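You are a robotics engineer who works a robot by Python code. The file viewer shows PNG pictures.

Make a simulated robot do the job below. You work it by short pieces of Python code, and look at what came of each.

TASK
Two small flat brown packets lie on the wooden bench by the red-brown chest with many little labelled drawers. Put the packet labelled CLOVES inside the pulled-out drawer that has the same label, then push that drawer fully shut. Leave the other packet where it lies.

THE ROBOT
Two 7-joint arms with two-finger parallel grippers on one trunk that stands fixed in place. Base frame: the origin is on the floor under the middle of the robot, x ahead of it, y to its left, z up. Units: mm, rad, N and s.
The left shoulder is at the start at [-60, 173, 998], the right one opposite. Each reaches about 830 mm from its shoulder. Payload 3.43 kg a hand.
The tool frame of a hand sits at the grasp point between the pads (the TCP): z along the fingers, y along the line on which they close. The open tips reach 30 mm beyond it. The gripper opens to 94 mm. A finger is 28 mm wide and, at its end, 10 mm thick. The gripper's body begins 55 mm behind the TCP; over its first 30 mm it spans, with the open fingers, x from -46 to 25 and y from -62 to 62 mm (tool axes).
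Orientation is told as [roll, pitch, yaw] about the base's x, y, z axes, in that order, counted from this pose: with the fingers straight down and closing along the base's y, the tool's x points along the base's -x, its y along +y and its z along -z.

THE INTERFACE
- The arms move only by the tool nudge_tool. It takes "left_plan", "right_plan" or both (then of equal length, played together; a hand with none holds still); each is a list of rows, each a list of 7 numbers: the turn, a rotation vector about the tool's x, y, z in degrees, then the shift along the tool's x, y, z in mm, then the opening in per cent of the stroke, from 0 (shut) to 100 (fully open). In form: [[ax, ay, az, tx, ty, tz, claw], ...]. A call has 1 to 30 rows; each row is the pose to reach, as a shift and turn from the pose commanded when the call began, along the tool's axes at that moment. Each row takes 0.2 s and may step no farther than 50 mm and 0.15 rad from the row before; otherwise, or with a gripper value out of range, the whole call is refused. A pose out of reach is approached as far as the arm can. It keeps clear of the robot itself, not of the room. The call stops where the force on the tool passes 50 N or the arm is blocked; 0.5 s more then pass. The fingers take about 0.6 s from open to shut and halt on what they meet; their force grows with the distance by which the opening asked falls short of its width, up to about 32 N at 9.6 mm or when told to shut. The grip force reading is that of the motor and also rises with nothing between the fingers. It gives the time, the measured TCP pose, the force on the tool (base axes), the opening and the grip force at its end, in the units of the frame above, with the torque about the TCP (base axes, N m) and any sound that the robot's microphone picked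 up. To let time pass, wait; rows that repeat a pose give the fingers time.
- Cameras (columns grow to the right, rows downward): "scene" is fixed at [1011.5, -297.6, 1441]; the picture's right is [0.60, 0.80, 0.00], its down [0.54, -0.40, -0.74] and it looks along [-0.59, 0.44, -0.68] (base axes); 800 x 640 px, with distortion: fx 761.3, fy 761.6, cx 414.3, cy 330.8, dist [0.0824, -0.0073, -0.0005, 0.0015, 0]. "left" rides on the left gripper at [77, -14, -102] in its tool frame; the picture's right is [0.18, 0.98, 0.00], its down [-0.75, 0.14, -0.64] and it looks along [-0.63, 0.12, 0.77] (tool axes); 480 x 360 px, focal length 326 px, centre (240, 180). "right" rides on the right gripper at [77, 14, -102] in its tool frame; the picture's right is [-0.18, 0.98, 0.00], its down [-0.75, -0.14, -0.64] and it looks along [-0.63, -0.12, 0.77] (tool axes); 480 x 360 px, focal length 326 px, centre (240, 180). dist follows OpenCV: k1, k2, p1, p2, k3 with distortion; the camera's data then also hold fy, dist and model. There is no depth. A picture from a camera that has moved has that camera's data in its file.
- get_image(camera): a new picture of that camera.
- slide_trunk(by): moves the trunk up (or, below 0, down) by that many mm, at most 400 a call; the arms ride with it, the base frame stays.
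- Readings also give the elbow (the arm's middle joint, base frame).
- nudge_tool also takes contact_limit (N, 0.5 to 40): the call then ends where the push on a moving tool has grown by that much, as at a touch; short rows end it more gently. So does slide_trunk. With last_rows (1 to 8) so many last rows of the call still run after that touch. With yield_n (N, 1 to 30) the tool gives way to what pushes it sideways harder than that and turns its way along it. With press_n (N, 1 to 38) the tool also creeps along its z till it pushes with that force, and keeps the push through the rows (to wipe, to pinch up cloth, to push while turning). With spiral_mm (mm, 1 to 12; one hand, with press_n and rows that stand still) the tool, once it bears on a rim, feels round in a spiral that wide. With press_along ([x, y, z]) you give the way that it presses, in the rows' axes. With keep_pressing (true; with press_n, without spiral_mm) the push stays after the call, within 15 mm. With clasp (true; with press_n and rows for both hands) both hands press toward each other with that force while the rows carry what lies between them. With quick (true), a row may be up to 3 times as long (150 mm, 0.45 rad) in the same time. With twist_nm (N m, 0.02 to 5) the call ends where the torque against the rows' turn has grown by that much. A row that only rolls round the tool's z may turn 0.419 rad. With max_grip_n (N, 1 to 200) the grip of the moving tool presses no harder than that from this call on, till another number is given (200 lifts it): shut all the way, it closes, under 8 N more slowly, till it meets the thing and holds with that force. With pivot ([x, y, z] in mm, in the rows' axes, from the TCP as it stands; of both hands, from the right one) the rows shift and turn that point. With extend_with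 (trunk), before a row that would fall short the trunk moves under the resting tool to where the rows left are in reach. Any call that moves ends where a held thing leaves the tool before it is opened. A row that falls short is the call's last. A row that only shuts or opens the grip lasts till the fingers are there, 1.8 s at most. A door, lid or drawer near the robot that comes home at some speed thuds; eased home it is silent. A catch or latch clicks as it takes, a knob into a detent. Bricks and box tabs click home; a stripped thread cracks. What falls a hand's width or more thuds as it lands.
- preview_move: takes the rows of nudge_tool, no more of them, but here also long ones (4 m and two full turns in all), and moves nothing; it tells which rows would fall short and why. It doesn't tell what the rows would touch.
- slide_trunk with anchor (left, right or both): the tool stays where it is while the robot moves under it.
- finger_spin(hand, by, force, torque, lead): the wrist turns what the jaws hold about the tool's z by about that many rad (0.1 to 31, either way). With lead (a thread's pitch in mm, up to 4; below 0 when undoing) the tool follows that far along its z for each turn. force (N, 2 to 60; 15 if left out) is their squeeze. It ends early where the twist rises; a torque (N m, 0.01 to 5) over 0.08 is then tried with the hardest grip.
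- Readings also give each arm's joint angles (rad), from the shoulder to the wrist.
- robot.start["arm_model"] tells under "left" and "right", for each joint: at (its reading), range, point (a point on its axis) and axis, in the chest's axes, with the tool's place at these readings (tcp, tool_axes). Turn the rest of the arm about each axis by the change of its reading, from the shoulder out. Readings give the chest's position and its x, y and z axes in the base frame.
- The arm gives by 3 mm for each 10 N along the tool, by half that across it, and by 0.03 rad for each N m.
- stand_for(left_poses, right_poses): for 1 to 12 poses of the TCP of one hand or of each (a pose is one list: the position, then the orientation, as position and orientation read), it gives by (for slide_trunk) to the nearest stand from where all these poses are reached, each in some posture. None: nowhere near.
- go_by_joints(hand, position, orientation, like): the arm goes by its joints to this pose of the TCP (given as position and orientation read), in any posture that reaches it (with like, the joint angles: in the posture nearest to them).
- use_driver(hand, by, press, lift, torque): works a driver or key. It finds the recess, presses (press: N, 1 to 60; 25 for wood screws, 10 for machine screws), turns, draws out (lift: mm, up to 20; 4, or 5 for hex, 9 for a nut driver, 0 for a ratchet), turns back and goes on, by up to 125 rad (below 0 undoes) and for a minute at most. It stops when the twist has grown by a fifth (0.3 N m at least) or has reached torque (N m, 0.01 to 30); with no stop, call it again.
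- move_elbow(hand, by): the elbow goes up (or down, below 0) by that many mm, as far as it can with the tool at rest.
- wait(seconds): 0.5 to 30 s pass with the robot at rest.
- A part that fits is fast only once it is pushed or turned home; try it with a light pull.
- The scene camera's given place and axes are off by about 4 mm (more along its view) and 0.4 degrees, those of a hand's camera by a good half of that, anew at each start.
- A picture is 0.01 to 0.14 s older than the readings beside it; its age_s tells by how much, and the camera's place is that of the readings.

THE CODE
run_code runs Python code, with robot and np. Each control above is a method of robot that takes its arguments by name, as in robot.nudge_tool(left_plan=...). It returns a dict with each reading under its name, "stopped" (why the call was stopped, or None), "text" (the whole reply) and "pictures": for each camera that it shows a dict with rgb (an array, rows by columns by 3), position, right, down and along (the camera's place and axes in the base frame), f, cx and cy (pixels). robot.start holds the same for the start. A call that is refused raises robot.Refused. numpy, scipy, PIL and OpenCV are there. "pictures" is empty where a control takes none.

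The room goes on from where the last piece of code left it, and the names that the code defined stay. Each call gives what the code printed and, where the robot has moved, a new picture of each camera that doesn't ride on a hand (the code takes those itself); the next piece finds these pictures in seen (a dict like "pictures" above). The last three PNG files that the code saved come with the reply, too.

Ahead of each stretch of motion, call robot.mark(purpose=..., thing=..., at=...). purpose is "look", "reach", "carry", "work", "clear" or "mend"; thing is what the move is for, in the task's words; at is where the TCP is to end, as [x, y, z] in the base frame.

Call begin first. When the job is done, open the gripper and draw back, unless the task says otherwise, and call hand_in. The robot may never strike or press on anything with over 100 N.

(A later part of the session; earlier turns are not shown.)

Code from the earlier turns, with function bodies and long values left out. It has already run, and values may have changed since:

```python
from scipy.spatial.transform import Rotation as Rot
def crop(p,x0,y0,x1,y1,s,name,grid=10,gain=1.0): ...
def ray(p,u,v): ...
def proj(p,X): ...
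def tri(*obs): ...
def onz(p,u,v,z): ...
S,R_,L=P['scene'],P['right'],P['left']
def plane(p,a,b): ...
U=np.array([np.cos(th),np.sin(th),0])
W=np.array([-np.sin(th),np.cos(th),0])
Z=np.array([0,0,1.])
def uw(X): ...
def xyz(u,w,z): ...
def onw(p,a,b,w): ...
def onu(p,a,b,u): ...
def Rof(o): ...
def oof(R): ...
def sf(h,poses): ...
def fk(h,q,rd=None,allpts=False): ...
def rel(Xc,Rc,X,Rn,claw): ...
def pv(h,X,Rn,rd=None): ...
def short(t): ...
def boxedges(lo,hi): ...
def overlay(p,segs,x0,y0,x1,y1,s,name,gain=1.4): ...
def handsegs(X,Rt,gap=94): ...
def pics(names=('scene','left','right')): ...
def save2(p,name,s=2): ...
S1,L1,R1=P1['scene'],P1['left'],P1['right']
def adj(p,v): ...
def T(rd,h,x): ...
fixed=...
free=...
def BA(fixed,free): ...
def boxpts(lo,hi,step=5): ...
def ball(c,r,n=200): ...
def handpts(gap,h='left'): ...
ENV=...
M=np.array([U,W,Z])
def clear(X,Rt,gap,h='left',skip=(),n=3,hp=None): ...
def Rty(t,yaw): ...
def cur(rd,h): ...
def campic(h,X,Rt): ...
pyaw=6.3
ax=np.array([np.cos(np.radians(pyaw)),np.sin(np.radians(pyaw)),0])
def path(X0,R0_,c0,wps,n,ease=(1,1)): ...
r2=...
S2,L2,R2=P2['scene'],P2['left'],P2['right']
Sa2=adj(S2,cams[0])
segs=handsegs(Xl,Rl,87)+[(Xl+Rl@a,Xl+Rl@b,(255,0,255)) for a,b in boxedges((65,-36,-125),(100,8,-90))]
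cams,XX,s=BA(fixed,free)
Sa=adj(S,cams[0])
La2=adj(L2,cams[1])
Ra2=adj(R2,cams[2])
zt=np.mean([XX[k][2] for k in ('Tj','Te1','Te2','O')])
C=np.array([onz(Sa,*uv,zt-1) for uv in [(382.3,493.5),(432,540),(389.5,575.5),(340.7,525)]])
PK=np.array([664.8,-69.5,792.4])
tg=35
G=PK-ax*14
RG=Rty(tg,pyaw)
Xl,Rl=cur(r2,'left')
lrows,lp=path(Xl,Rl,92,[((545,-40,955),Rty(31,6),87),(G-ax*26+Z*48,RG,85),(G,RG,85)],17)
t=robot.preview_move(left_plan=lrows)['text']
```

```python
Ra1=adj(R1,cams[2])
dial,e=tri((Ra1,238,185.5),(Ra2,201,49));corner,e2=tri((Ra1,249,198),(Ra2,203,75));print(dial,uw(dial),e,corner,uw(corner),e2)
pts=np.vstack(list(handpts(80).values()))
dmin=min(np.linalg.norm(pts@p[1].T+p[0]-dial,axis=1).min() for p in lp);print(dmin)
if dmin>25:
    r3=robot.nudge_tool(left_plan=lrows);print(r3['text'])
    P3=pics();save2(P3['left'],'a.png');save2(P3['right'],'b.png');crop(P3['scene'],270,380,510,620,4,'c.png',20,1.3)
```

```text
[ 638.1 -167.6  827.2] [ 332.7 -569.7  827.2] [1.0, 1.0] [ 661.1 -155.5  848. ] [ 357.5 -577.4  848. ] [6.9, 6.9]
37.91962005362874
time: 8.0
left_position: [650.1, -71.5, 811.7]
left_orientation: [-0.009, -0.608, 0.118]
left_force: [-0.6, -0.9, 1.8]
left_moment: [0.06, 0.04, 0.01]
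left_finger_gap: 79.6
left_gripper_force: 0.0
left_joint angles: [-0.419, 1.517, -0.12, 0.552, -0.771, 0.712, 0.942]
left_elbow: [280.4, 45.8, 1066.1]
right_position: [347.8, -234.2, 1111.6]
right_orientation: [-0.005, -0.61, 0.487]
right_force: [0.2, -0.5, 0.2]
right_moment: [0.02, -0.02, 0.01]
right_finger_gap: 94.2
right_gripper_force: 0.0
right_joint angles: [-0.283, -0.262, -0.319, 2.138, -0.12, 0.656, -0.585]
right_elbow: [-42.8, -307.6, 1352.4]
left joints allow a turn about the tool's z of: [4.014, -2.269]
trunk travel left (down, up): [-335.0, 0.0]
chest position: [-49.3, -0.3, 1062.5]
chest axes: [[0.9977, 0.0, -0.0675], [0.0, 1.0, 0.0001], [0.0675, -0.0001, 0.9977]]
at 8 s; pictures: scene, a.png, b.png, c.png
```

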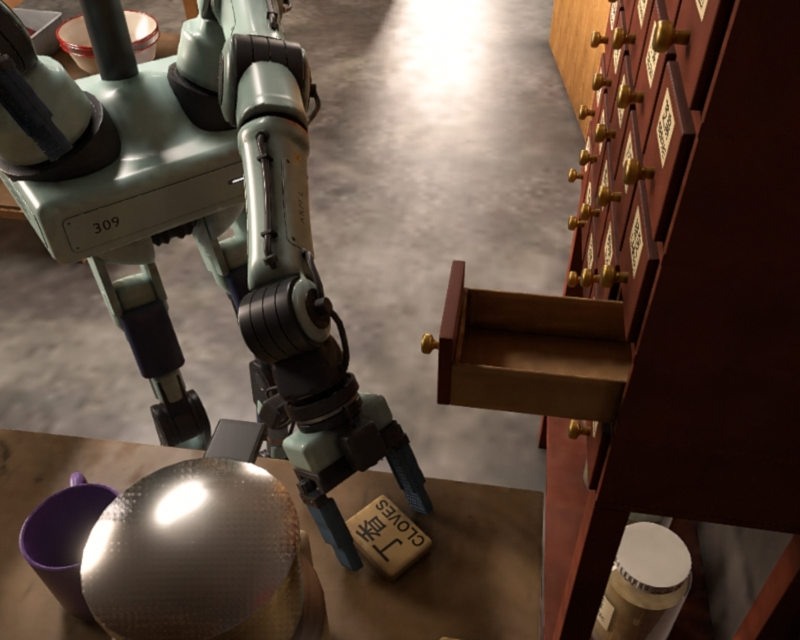

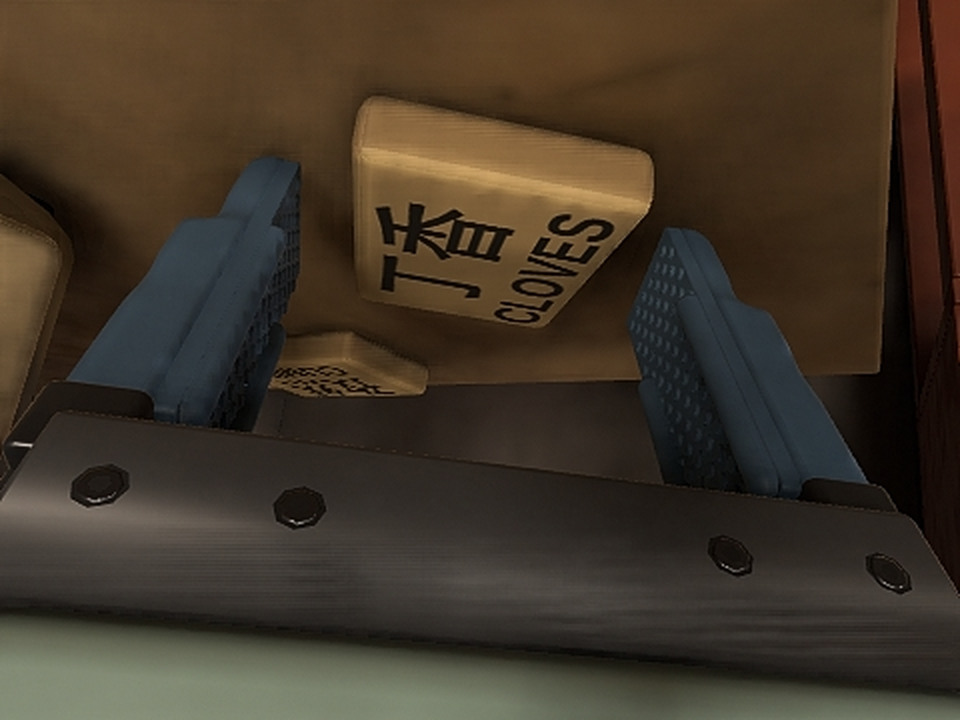

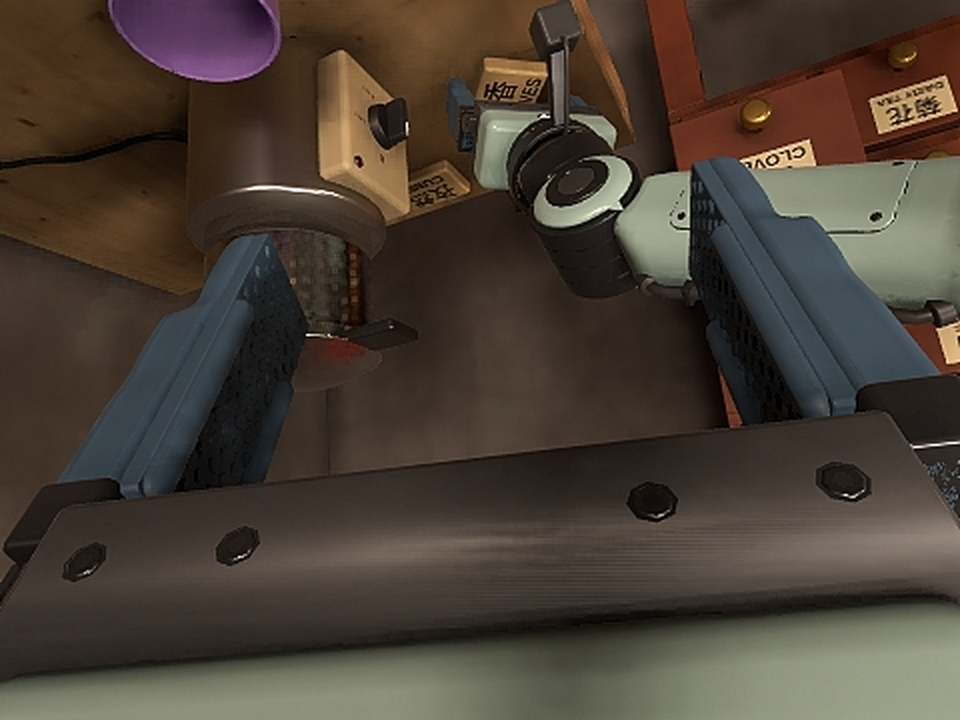

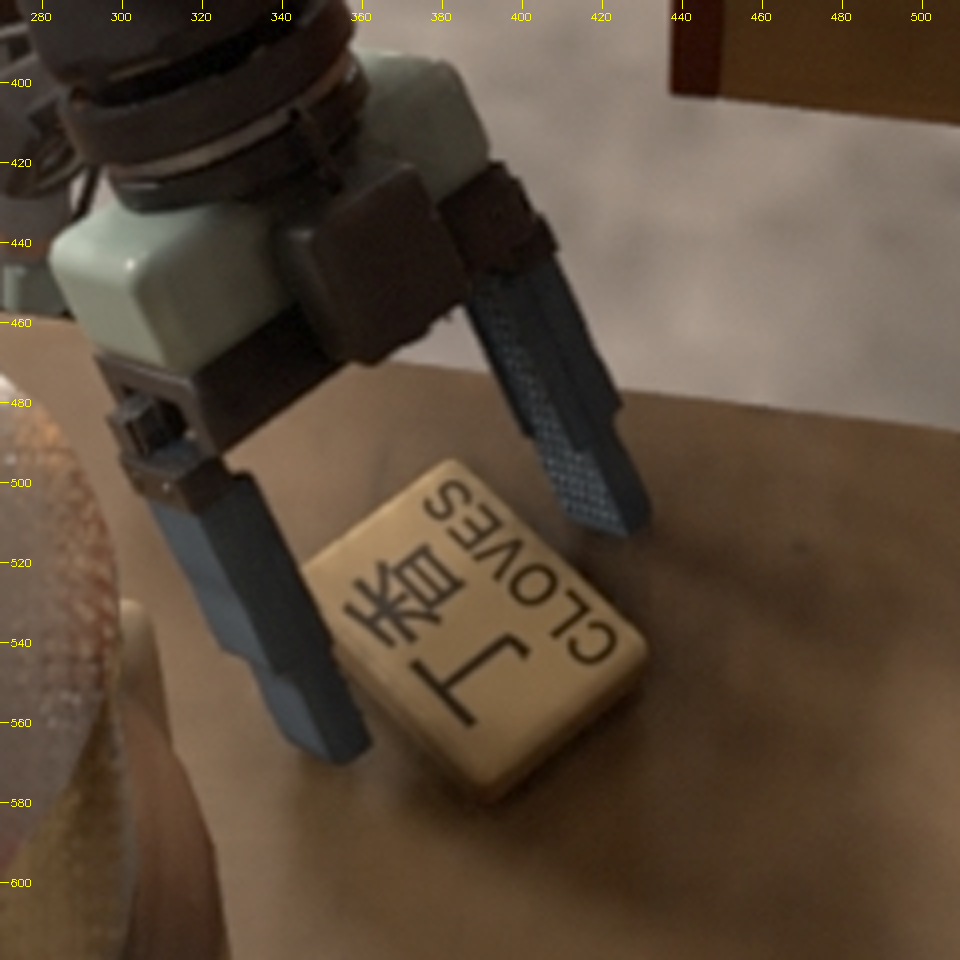

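```python
robot.mark(purpose='reach',thing='packet labelled CLOVES',at=G.round().tolist())
r4=robot.nudge_tool(left_plan=[[0,0,0,0,0,0,0]],max_grip_n=14);print(r4['text'])
L4=pics(('left',))['left'];save2(L4,'a.png')
Xg,Rg=cur(r4,'left')
pkw=boxpts((-36,-27,0),(36,27,14.4),4)@Rot.from_euler('z',pyaw,degrees=True).as_matrix().T+[PK[0],PK[1]-1.5,778]
pkt=(pkw-Xg)@Rg
ENV['front']=((453,-396,846),(466,-273,940));ENV['floor']=((465,-394,846),(640,-276,852));ENV['farwall']=((465,-281,848),(640,-275,906));ENV['inner']=((465,-394,848),(471,-276,906))
def handpts(gap,h='left',pk=False):
    g=gap/2;s=-1 if h=='left' else 1
    d={'fing':np.vstack([boxpts((-14,g,5),(14,g+10,30)),boxpts((-14,-g-10,5),(14,-g,30)),boxpts((-15,g,-65),(15,g+16,5)),boxpts((-15,-g-16,-65),(15,-g,5))]),
     'body':np.vstack([boxpts((-25,-49,-75),(25,49,-55)),boxpts((-46,-18,-100),(-25,18,-55)),boxpts((-27,-50,-108),(27,50,-75))]),
     'cam':np.vstack([ball((85,s*15,-112),27),boxpts((35,-22,-140),(75,22,-110))]),
     'wrist':np.vstack([ball((0,0,-140),45),ball((0,0,-205),60)])}
    if pk:d['pk']=pkt
    return d
hp=handpts(66,pk=True)
for t in (25,28,31):
  for yaw in (-42,-37,-32,-27):
    z=852-(pkt@Rty(t,yaw).T)[:,2].min()
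    best=max(((clear(xyz(u,w,z),Rty(t,yaw),66,skip=('floor',),hp=hp),u,w) for u in range(530,552,3) for w in (-327,-330,-333)),key=lambda a:a[0][0][0])
    print(t,yaw,round(z,1),best)
```

```text
time: 9.9
left_position: [650.5, -71.4, 811.4]
left_orientation: [-0.001, -0.61, 0.116]
left_force: [-0.3, 0.4, 2.2]
left_mean force: [-0.69, 0.66, 2.42]
left_moment: [0.07, 0.01, -0.03]
left_finger_gap: 54.3
left_gripper_force: 12.1
left_joint angles: [-0.421, 1.525, -0.126, 0.541, -0.771, 0.719, 0.944]
left_elbow: [281.0, 43.5, 1067.3]
right_position: [347.8, -234.1, 1111.6]
right_orientation: [-0.005, -0.61, 0.487]
right_force: [-0.3, 0.7, 0.6]
right_mean force: [0.0, 0.19, 0.07]
right_moment: [0.0, 0.01, 0.01]
right_finger_gap: 94.2
right_gripper_force: 0.1
right_joint angles: [-0.283, -0.262, -0.319, 2.138, -0.12, 0.658, -0.585]
right_elbow: [-42.8, -307.6, 1352.4]
left joints allow a turn about the tool's z of: [4.014, -2.269]
trunk travel left (down, up): [-335.0, 0.0]
chest position: [-49.4, -0.2, 1062.5]
chest axes: [[0.9977, 0.0, -0.0675], [0.0, 1.0, -0.0001], [0.0675, 0.0, 0.9977]]
25 -42 893.6 ([(11.9, 'fing', 'inner'), (13.5, 'pk', 'nearwall'), (13.8, 'wrist', 'k1_1096')], 533, -327)
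25 -37 893.6 ([(11.4, 'pk', 'nearwall'), (13.4, 'fing', 'inner'), (14.6, 'body', 'front')], 536, -327)
25 -32 893.6 ([(9.7, 'pk', 'nearwall'), (11.1, 'body', 'front'), (12.1, 'fing', 'farwall')], 536, -327)
25 -27 893.6 ([(8.4, 'pk', 'nearwall'), (8.8, 'fing', 'farwall'), (11.1, 'body', 'front')], 539, -327)
28 -42 891.2 ([(11.8, 'fing', 'inner'), (12.1, 'pk', 'nearwall'), (13.8, 'wrist', 'k1_1096')], 533, -327)
28 -37 891.2 ([(10.1, 'pk', 'nearwall'), (13.0, 'fing', 'farwall'), (13.0, 'fing', 'inner')], 536, -327)
28 -32 891.2 ([(8.4, 'pk', 'nearwall'), (9.3, 'body', 'front'), (9.6, 'fing', 'farwall')], 536, -327)
28 -27 891.2 ([(6.8, 'fing', 'farwall'), (7.1, 'pk', 'nearwall'), (8.6, 'body', 'front')], 539, -327)
31 -42 888.8 ([(10.9, 'pk', 'nearwall'), (11.6, 'fing', 'inner'), (13.6, 'fing', 'farwall')], 533, -327)
31 -37 888.8 ([(8.8, 'pk', 'nearwall'), (8.9, 'body', 'front'), (9.6, 'fing', 'inner')], 533, -327)
31 -32 888.8 ([(7.0, 'fing', 'farwall'), (7.2, 'pk', 'nearwall'), (7.4, 'body', 'front')], 536, -327)
31 -27 888.8 ([(4.0, 'fing', 'farwall'), (5.9, 'pk', 'nearwall'), (6.4, 'body', 'front')], 539, -327)
at 10 s; pictures: scene, a.png
```

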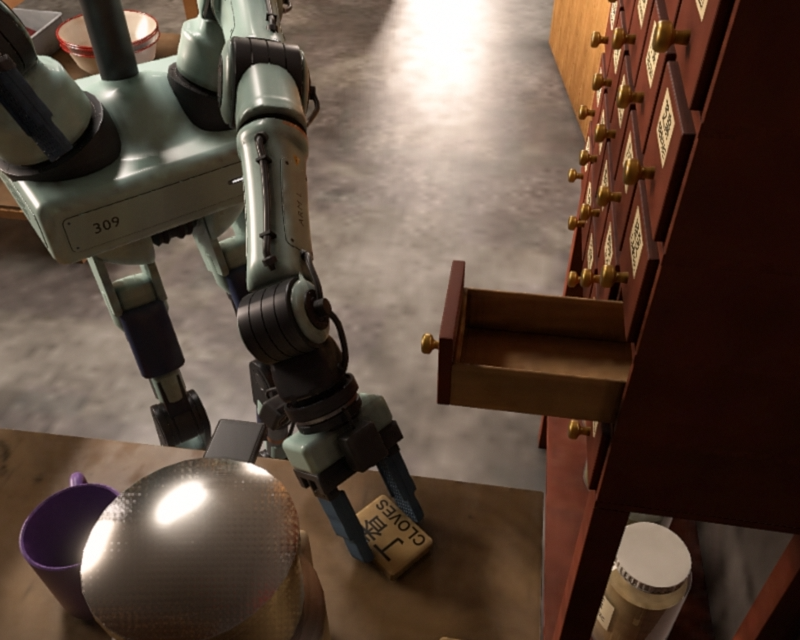

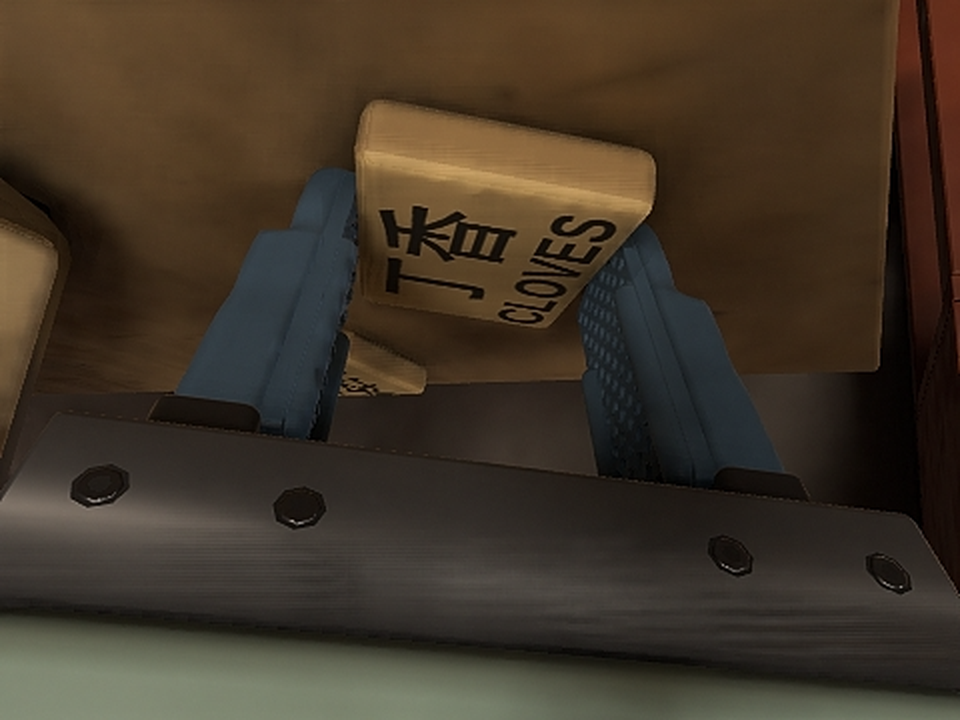

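```python
RP=Rty(27,-40);PL=xyz(535,-326,892)
AB=xyz(532,-323,958)
lrows,lp=path(Xg,Rg,0,[(Xg+[-7,0,55],Rty(35,4),0),((612,-45,960),Rty(33,-9),0),((590,50,1012),Rty(30,-25),0),((598,127,1000),Rty(28,-37),0),(AB,RP,0)],22)
hp=handpts(54,pk=True)
for p in lp: print(p[0].round(1),uw(p[0]),clear(*p[:2],54,n=2,hp=hp))
print(robot.preview_move(left_plan=lrows)['text'])
for a in np.linspace(0,1,5): print(clear(AB+(PL-AB)*a,RP,54,n=4,hp=hp,skip=('floor',)))
print(pv('left',PL,RP,r4))
```

```text
max step 25.9 mm 0.071 rad
[650.2 -71.5 814.2] [ 409.3 -510.3  814.2] [(2.7, 'pk', 'bench'), (3.5, 'fing', 'bench')]
[649.5 -71.7 822.3] [ 408.6 -509.9  822.3] [(10.8, 'pk', 'bench'), (11.6, 'fing', 'bench')]
[648.2 -71.9 835.3] [ 407.5 -509.1  835.3] [(23.8, 'pk', 'bench'), (24.6, 'fing', 'bench')]
[645.9 -71.8 852.4] [ 405.9 -507.5  852.4] [(30.5, 'pk', 'appl'), (35.7, 'fing', 'appl')]
[642.1 -71.  872.9] [ 403.8 -504.3  872.9] [(32.1, 'pk', 'appl'), (39.0, 'fing', 'appl')]
[636.3 -68.7 895.2] [ 401.3 -498.5  895.2] [(36.4, 'pk', 'appl'), (45.0, 'fing', 'appl')]
[629.  -64.2 917.7] [ 399.3 -490.2  917.7] [(44.0, 'pk', 'appl'), (53.8, 'fing', 'appl')]
[621.  -57.  938.8] [ 398.8 -479.4  938.8] [(52.8, 'fing', 'front'), (54.2, 'pk', 'appl')]
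[613.  -46.5 957.8] [ 400.5 -466.3  957.8] [(44.0, 'fing', 'front'), (58.1, 'pk', 'front')]
[605.5 -32.3 974.3] [ 405.3 -451.   974.3] [(36.3, 'fing', 'front'), (44.1, 'pk', 'front')]
[599.2 -14.7 988.1] [ 413.3 -434.   988.1] [(28.2, 'fing', 'front'), (31.5, 'pk', 'front')]
[594.2   6.  999.1] [ 424.4 -415.9  999.1] [(26.9, 'fing', 'front'), (27.3, 'pk', 'front')]
[ 591.    29.  1007.3] [ 438.4 -397.4 1007.3] [(32.9, 'pk', 'front'), (34.3, 'fing', 'front')]
[ 590.    54.  1012.7] [ 455.4 -379.  1012.7] [(37.3, 'pk', 'front'), (42.7, 'fing', 'front')]
[ 591.2   79.9 1014.8] [ 474.5 -361.6 1014.8] [(37.9, 'pk', 'front'), (41.9, 'fing', 'front')]
[ 593.8  103.4 1012.2] [ 493.  -346.8 1012.2] [(34.6, 'pk', 'front'), (39.2, 'fing', 'front')]
[ 596.9  121.7 1004.3] [ 508.1 -336.  1004.3] [(31.8, 'fing', 'front'), (32.9, 'pk', 'front')]
[599.6 133.5 992. ] [ 518.4 -329.6  992. ] [(24.7, 'fing', 'front'), (30.4, 'pk', 'front')]
[601.7 140.5 978.6] [ 524.8 -326.2  978.6] [(22.8, 'fing', 'front'), (27.8, 'fing', 'k0_984')]
[603.3 144.6 967.5] [ 528.9 -324.3  967.5] [(23.9, 'fing', 'k0_984'), (25.0, 'fing', 'front')]
[604.3 147.  960.4] [ 531.2 -323.3  960.4] [(22.0, 'fing', 'k0_984'), (22.5, 'pk', 'nearwall')]
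[604.6 147.8 958. ] [ 532. -323.  958.] [(21.3, 'fing', 'k0_984'), (21.4, 'pk', 'nearwall')]
every row is in reach
[(21.3, 'fing', 'k0_984'), (21.4, 'pk', 'nearwall'), (22.4, 'wrist', 'k1_1096'), (23.2, 'fing', 'front')]
[(15.6, 'pk', 'farwall'), (16.2, 'pk', 'nearwall'), (17.2, 'body', 'k0_984'), (17.6, 'wrist', 'k1_1096')]
[(14.1, 'wrist', 'k1_1096'), (14.2, 'pk', 'nearwall'), (15.3, 'pk', 'farwall'), (15.6, 'body', 'k0_984')]
[(13.5, 'pk', 'nearwall'), (13.7, 'wrist', 'k1_1096'), (14.8, 'body', 'k0_984'), (16.1, 'pk', 'farwall')]
[(12.7, 'pk', 'nearwall'), (15.5, 'fing', 'farwall'), (15.5, 'wrist', 'k1_1096'), (15.6, 'body', 'front')]
every row is in reach
at 10 s; pictures: scene
```

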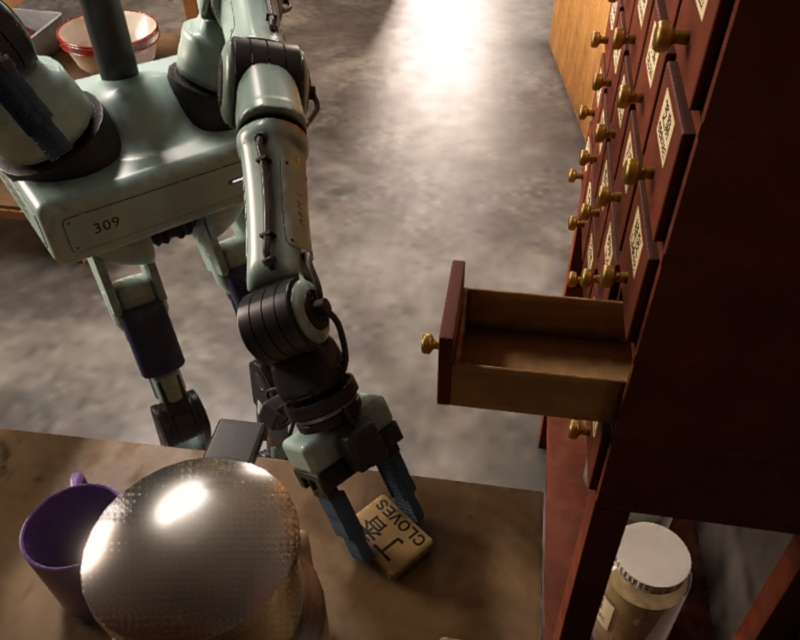

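```python
robot.mark(purpose='carry',thing='packet labelled CLOVES',at=PL.round().tolist())
r5=robot.nudge_tool(left_plan=lrows);print(r5['text'])
P5=pics();save2(P5['left'],'a.png');save2(P5['right'],'b.png');crop(P5['scene'],400,0,700,440,3,'c.png',20,1.5)
```

```text
time: 14.9
left_position: [606.9, 147.9, 958.9]
left_orientation: [-0.004, -0.477, -0.695]
left_force: [-0.5, 0.2, -0.3]
left_moment: [-0.03, 0.02, -0.01]
left_finger_gap: 54.3
left_gripper_force: 11.9
left_joint angles: [0.225, 0.852, 0.463, 1.127, -0.503, 0.834, -0.494]
left_elbow: [250.3, 278.4, 1204.3]
right_position: [348.0, -234.2, 1111.5]
right_orientation: [-0.005, -0.61, 0.487]
right_force: [0.1, 0.1, -0.4]
right_moment: [0.03, 0.01, 0.0]
right_finger_gap: 94.2
right_gripper_force: 0.1
right_joint angles: [-0.283, -0.262, -0.319, 2.136, -0.12, 0.658, -0.583]
right_elbow: [-45.9, -306.2, 1355.8]
left joints allow a turn about the tool's z of: [2.793, -4.189]
trunk travel left (down, up): [-335.0, 0.0]
chest position: [-49.6, -0.2, 1062.2]
chest axes: [[0.9977, 0.0, -0.0684], [0.0, 1.0, 0.0], [0.0684, 0.0, 0.9977]]
at 15 s; pictures: scene, a.png, b.png, c.png
```

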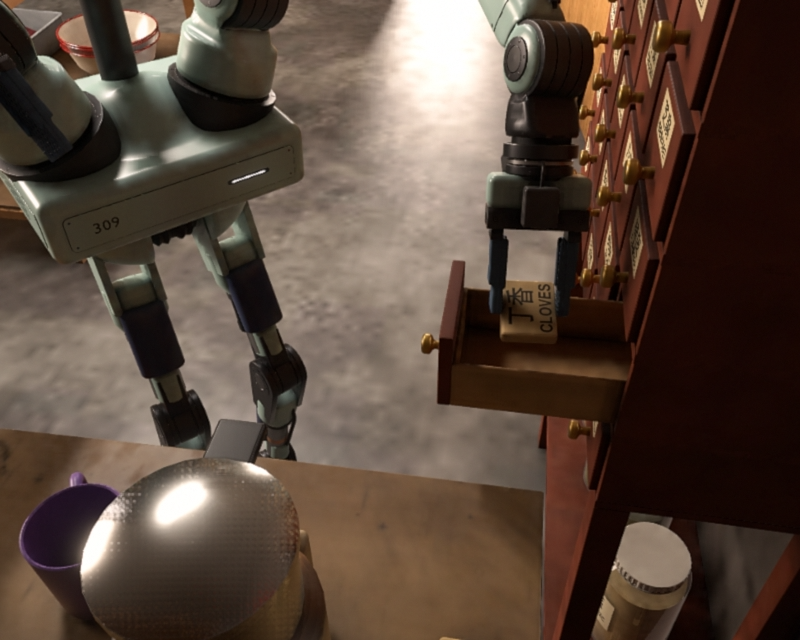

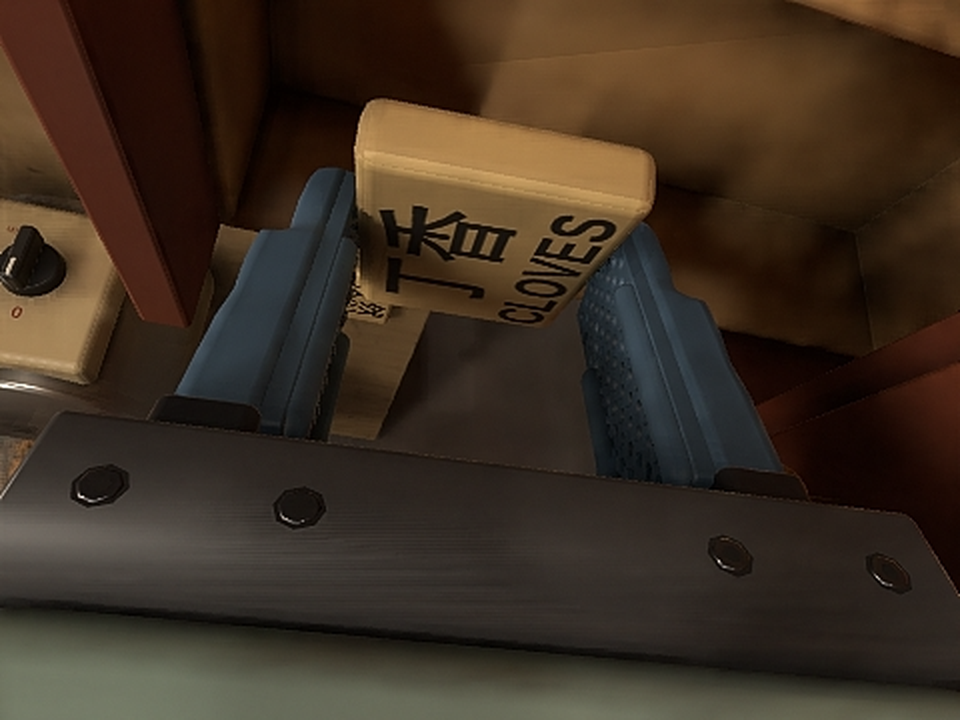

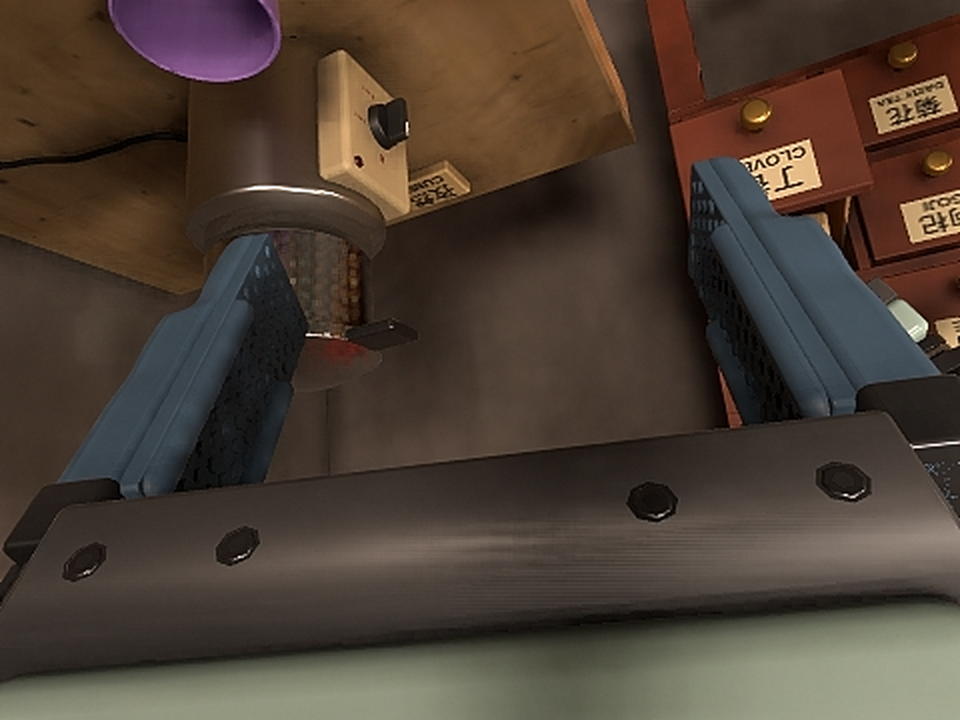

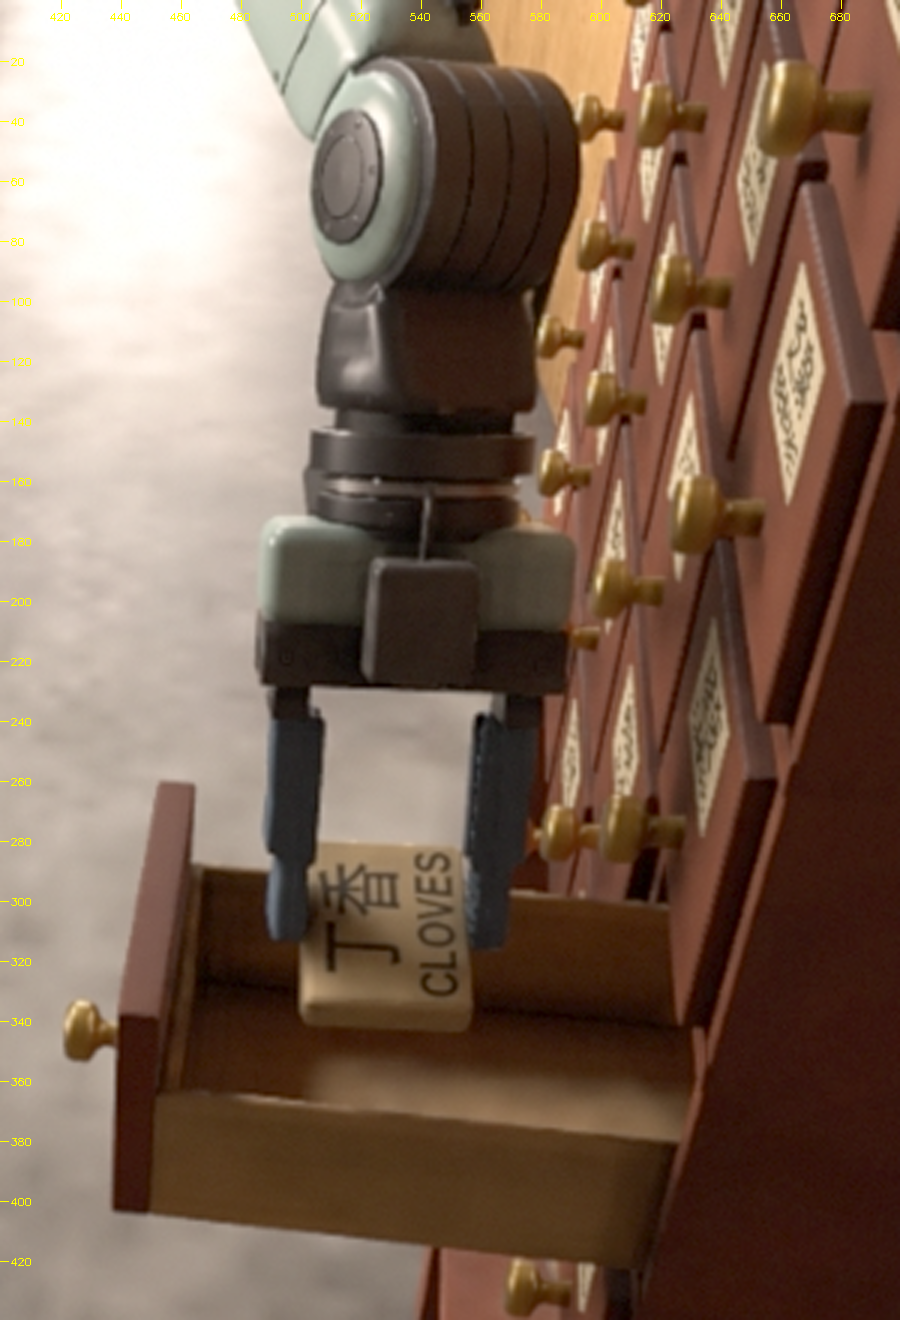

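```python
La5=adj(P5['left'],cams[1])
segs=[]
for e in ('nearwall','front','inner'):
    segs+=[(a@M,b@M,(0,255,0)) for a,b in boxedges(*ENV[e])]
overlay(La5,segs,0,0,480,240,3,'a.png',1.6)
print('near rim',uw(onz(La5,110,112.5,905.5)),uw(onz(La5,428,178,905.5)),'floor line',uw(onw(La5,134,44,-389)),uw(onw(La5,427,116,-389)))
X5,R5=cur(r5,'left');print(uw(X5))
```

```text
near rim [ 468.5 -395.6  905.5] [ 693.5 -394.5  905.5] floor line [ 472.5 -389.   855.7] [ 696.  -389.   853.9]
[ 533.7 -324.6  958.9]
at 15 s; pictures: a.png
```

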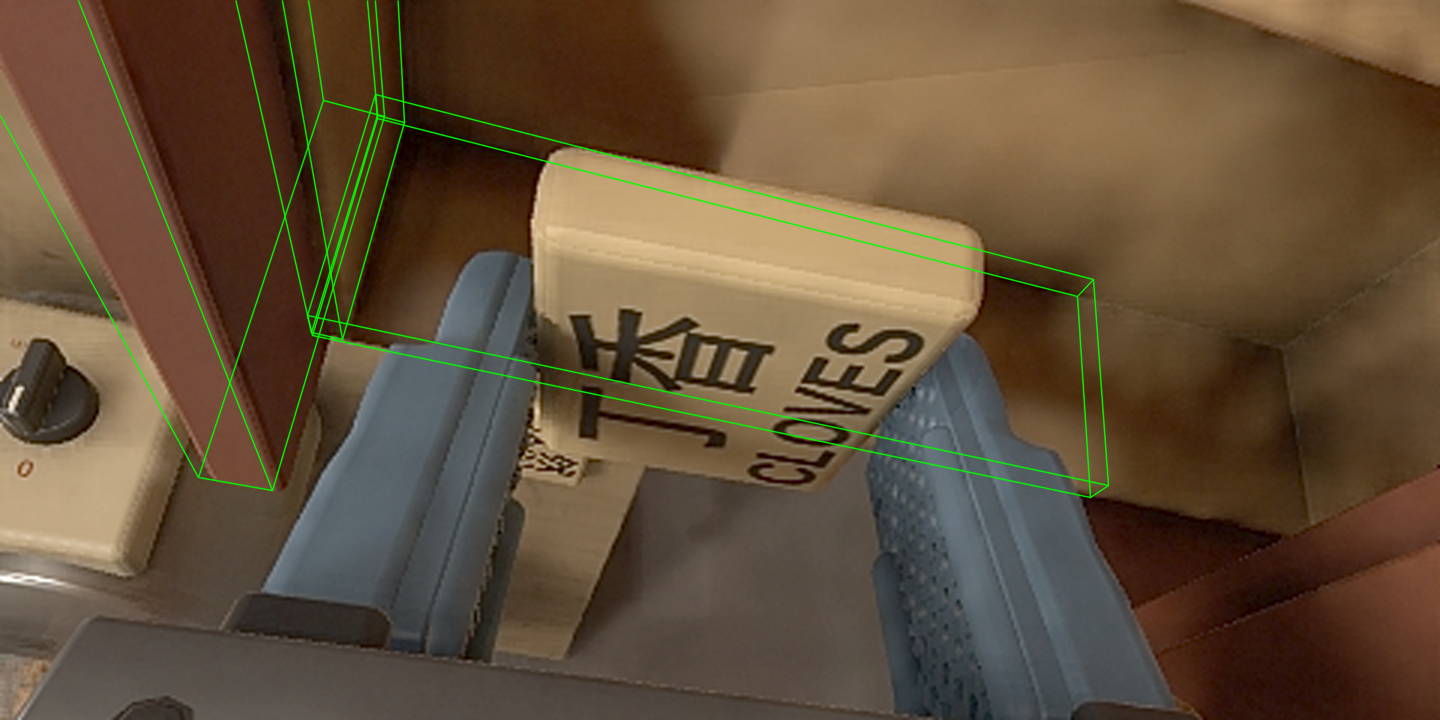

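```python
lrows,lp=path(X5,R5,0,[(xyz(535,-326,887),RP,0)],12,ease=(0,1))
print([round(p[0][2],1) for p in lp])
r6=robot.nudge_tool(left_plan=lrows,contact_limit=3);print(r6['stopped']);print(r6['text'])
P6=pics(('scene','left'));save2(P6['left'],'a.png');crop(P6['scene'],400,120,700,440,3,'c.png',20,1.5)
```

```text
max step 6.9 mm 0.001 rad
[np.float64(952.0), np.float64(945.2), np.float64(938.3), np.float64(931.5), np.float64(924.6), np.float64(917.8), np.float64(910.9), np.float64(904.1), np.float64(897.4), np.float64(891.9), np.float64(888.3), np.float64(887.0)]
stopped in row 12 (left hand): the force on the tool changed by as much as was asked; the commanded pose now lies on the row's line, as far along as the tool got
time: 18.7
left_position: [607.8, 146.9, 890.8]
left_orientation: [0.001, -0.468, -0.705]
left_force: [0.6, 0.4, 0.0]
left_moment: [0.01, 0.0, 0.02]
left_finger_gap: 54.3
left_gripper_force: 12.4
left_joint angles: [0.244, 0.949, 0.421, 1.155, -0.531, 0.709, -0.51]
left_elbow: [264.5, 278.6, 1172.9]
right_position: [347.9, -234.2, 1111.5]
right_orientation: [-0.005, -0.61, 0.487]
right_force: [-0.3, -0.4, 1.2]
right_moment: [0.02, -0.03, 0.0]
right_finger_gap: 94.2
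right_gripper_force: 0.2
right_joint angles: [-0.283, -0.262, -0.319, 2.136, -0.12, 0.658, -0.583]
right_elbow: [-45.9, -306.2, 1355.8]
left joints allow a turn about the tool's z of: [2.793, -4.363]
trunk travel left (down, up): [-335.0, 1.0]
chest position: [-49.7, -0.2, 1062.2]
chest axes: [[0.9977, 0.0, -0.0685], [0.0, 1.0, 0.0], [0.0685, 0.0, 0.9977]]
stopped in row 12 (left hand): the force on the tool changed by as much as was asked; the commanded pose now lies on the row's line, as far along as the tool got
at 19 s; pictures: scene, a.png, c.png
```

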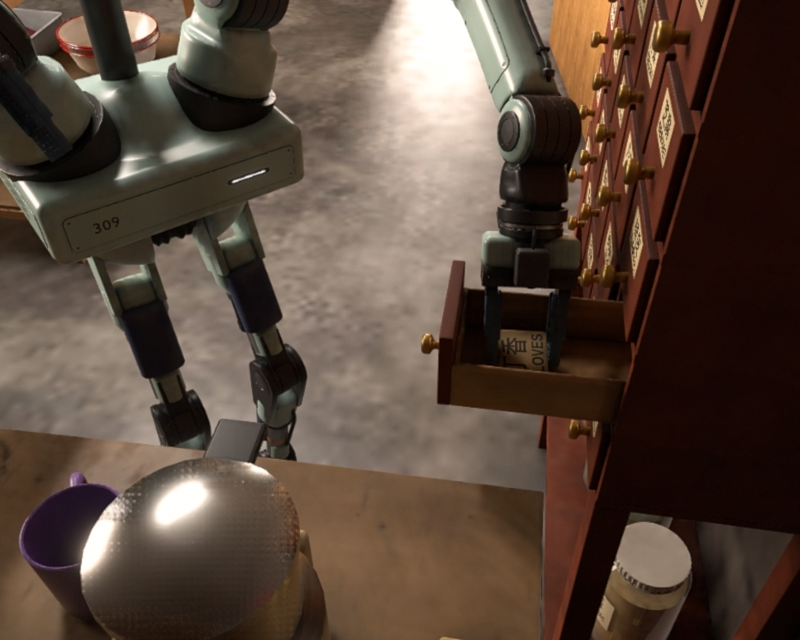

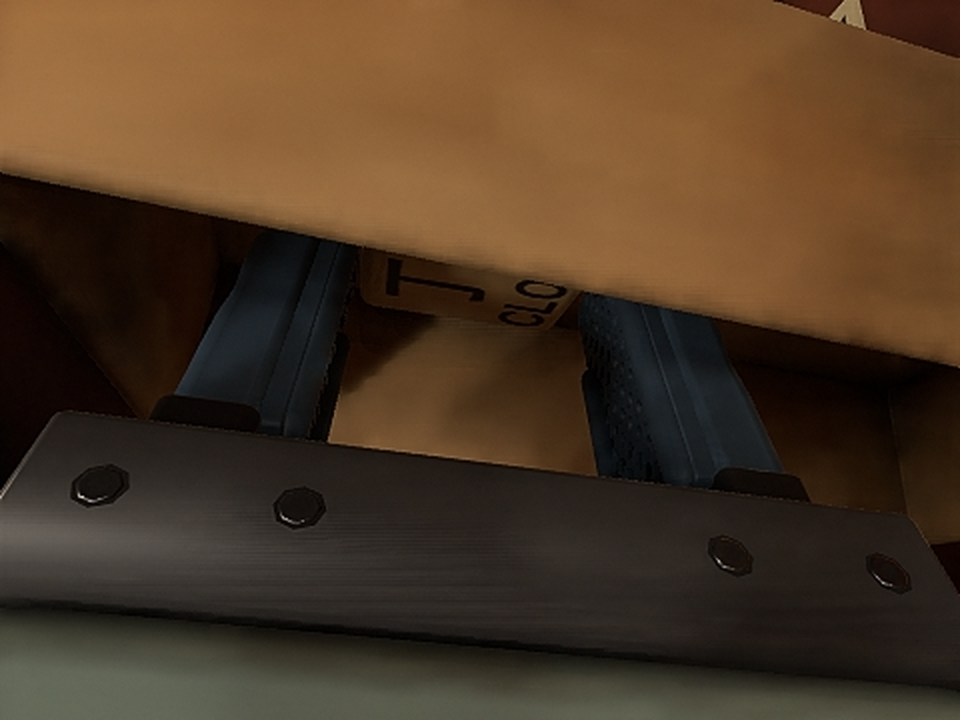

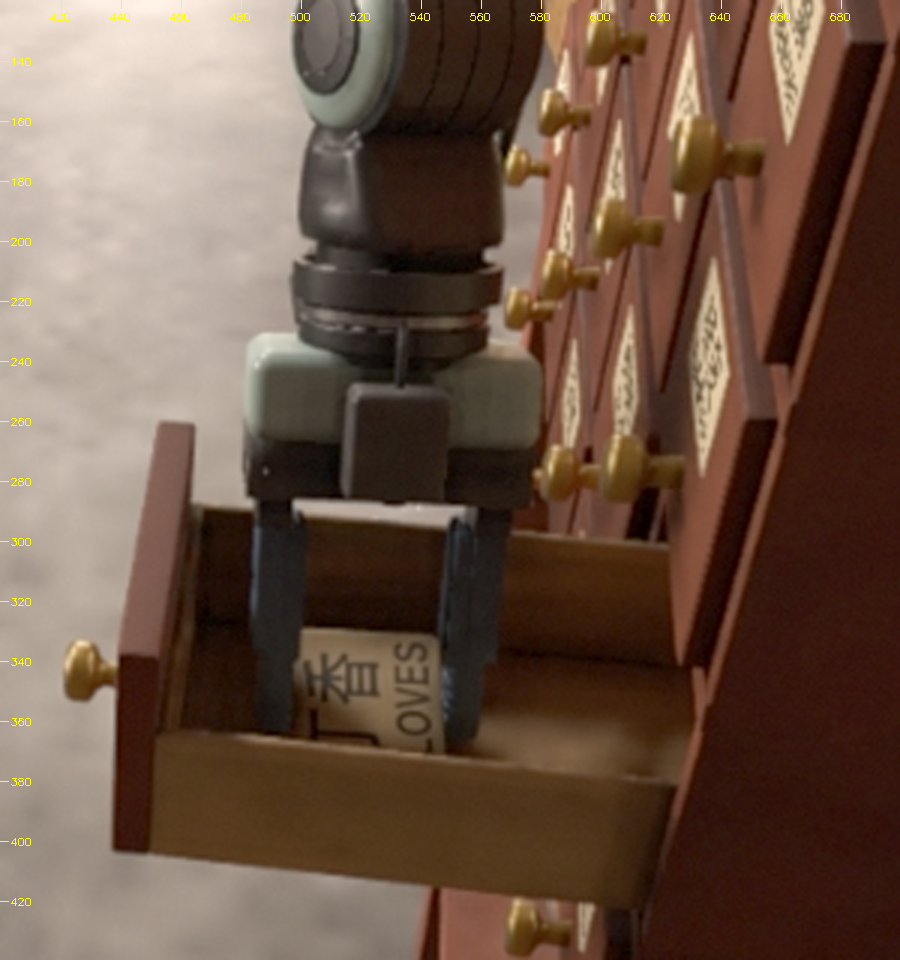

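```python
X6,R6=cur(r6,'left')
UP=xyz(520,-322,990);RU=Rty(29,-34)
rowsA,pA=path(X6,R6,72,[(X6+Z*50-U*3+W*2,R6,72),(UP,RU,72)],7)
rowsA=[[0,0,0,0,0,0,72]]*1+rowsA
hp=handpts(68)
for p in pA: print(uw(p[0]),clear(*p[:2],68,n=2,hp=hp,skip=('floor',)))
RK=Rty(48,42)
edge=RK@np.array([-14,0,30.])
KN=xyz(428,-334,871.5)
PRE=KN-U*15-edge
print('pre',PRE,uw(PRE))
def planB(X,Rt):
    return path(X,Rt,72,[(xyz(440,-326,1005),Rty(35,-2),35),(xyz(378,-332,955),Rty(44,30),3),(PRE,RK,3)],16)
rowsB,pB=planB(UP,RU)
for p in pB: print(uw(p[0]),round(p[2]),clear(*p[:2],p[2]*.94,n=2))
END=PRE+U*(15+170)
print(clear(END,RK,3,n=4,skip=('front','inner','farwall','nearwall','floor','knob')))
allp=pA[1::2]+[pA[-1]]+pB+[(PRE+U*d,RK,3) for d in (45,90,135,180,195)]
print(robot.preview_move(left_plan=[rel(X6,R6,*p) for p in allp])['text'])
```

```text
max step 18.6 mm 0.042 rad
[ 533.5 -325.6  897.6] [(11.1, 'fing', 'inner'), (14.7, 'fing', 'front')]
[ 532.9 -325.   914.4] [(11.2, 'fing', 'inner'), (14.4, 'wrist', 'k1_1096')]
[ 531.6 -324.2  932.9] [(14.2, 'fing', 'front'), (15.9, 'wrist', 'k1_1096')]
[ 529.  -323.5  951.3] [(12.2, 'fing', 'front'), (17.7, 'fing', 'k0_984')]
[ 525.1 -322.8  969.5] [(15.5, 'fing', 'front'), (20.2, 'fing', 'k0_984')]
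[ 521.5 -322.2  984.3] [(16.8, 'fing', 'front'), (23.6, 'fing', 'k0_984')]
[ 520. -322.  990.] [(20.4, 'fing', 'front'), (25.0, 'fing', 'k0_984')]
pre [504.67918533  34.67530653 881.16989063] [ 381.4 -332.3  881.2]
max step 27.7 mm 0.113 rad
[ 517.5 -322.1  990.6] 71 [(20.1, 'fing', 'front'), (28.1, 'fing', 'k0_984')]
[ 510.2 -322.4  992.3] 67 [(19.9, 'fing', 'front'), (36.9, 'fing', 'k0_984')]
[ 498.9 -322.8  995. ] 61 [(22.0, 'fing', 'front'), (50.7, 'fing', 'k0_984')]
[ 484.7 -323.4  998.1] 55 [(25.1, 'fing', 'front'), (59.2, 'fing', 'inner')]
[ 469.  -324.2 1001.1] 47 [(28.3, 'fing', 'front'), (63.5, 'fing', 'inner')]
[ 453.  -325.1 1003.6] 40 [(31.3, 'fing', 'front'), (64.9, 'fing', 'inner')]
[ 436.7 -326.2 1005.3] 34 [(32.7, 'fing', 'front'), (66.9, 'fing', 'inner')]
[ 420.4 -327.5 1005.5] 26 [(35.7, 'fing', 'front'), (71.7, 'fing', 'inner')]
[ 405.2 -328.9 1002.5] 18 [(43.6, 'fing', 'front'), (77.5, 'fing', 'inner')]
[ 392.2 -330.2  994.3] 10 [(48.1, 'fing', 'front'), (81.0, 'fing', 'inner')]
[ 382.8 -331.3  978.9] 5 [(45.5, 'fing', 'front'), (70.8, 'fing', 'knob')]
[ 378.1 -332.   955.7] 3 [(42.3, 'fing', 'front'), (54.5, 'fing', 'knob')]
[ 377.9 -332.3  928.1] 3 [(35.5, 'fing', 'knob'), (42.4, 'fing', 'front')]
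[ 379.5 -332.3  903.3] 3 [(18.4, 'fing', 'knob'), (41.0, 'fing', 'front')]
[ 380.9 -332.3  886.8] 3 [(14.8, 'fing', 'knob'), (39.8, 'fing', 'front')]
[ 381.4 -332.3  881.2] 3 [(14.4, 'fing', 'knob'), (39.4, 'fing', 'front')]
[(24.4, 'fing', 'chest'), (44.4, 'body', 'k0_984'), (65.8, 'body', 'chest'), (71.9, 'fing', 'k0_984')]
every row is in reach
at 19 s; pictures: scene
```

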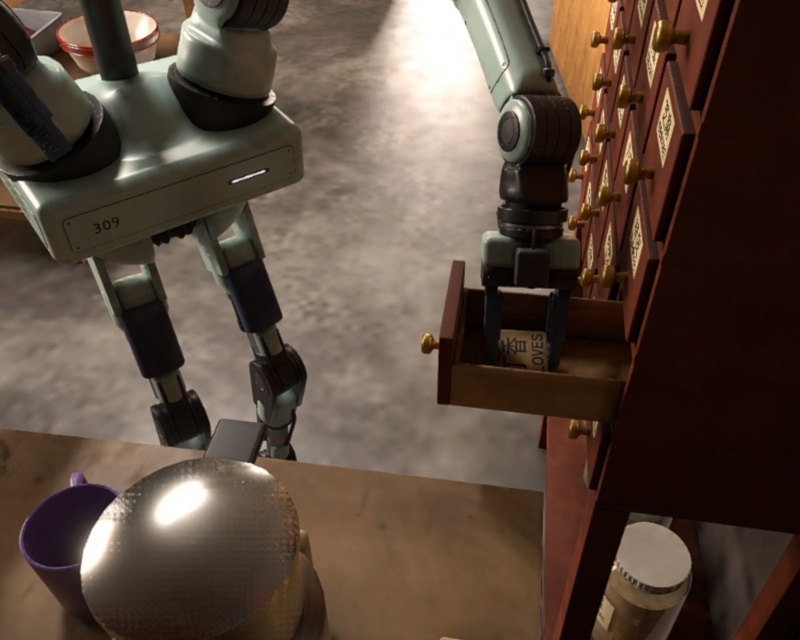

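```python
robot.mark(purpose='clear',thing='packet labelled CLOVES',at=UP.round().tolist())
r7=robot.nudge_tool(left_plan=rowsA);print(r7['stopped']);print(r7['text'])
P7=pics(('scene','left'));save2(P7['left'],'a.png');crop(P7['scene'],400,120,700,440,3,'c.png',20,1.5)
```

```text
None
time: 21.0
left_position: [593.7, 140.1, 988.9]
left_orientation: [0.006, -0.509, -0.596]
left_force: [0.3, -0.9, -0.6]
left_moment: [0.02, 0.01, -0.01]
left_finger_gap: 67.8
left_gripper_force: 0.0
left_joint angles: [0.178, 0.73, 0.4, 1.269, -0.494, 0.742, -0.335]
left_elbow: [230.3, 274.5, 1241.0]
right_position: [347.9, -234.1, 1111.5]
right_orientation: [-0.005, -0.61, 0.487]
right_force: [0.2, 0.3, -0.1]
right_moment: [-0.01, 0.0, -0.01]
right_finger_gap: 94.2
right_gripper_force: 0.1
right_joint angles: [-0.283, -0.262, -0.319, 2.136, -0.12, 0.658, -0.585]
right_elbow: [-45.9, -306.2, 1355.8]
left joints allow a turn about the tool's z of: [2.967, -4.189]
trunk travel left (down, up): [-335.0, 1.0]
chest position: [-49.6, -0.2, 1062.2]
chest axes: [[0.9977, 0.0, -0.0684], [0.0, 1.0, 0.0], [0.0684, 0.0, 0.9977]]
at 21 s; pictures: scene, a.png, c.png
```

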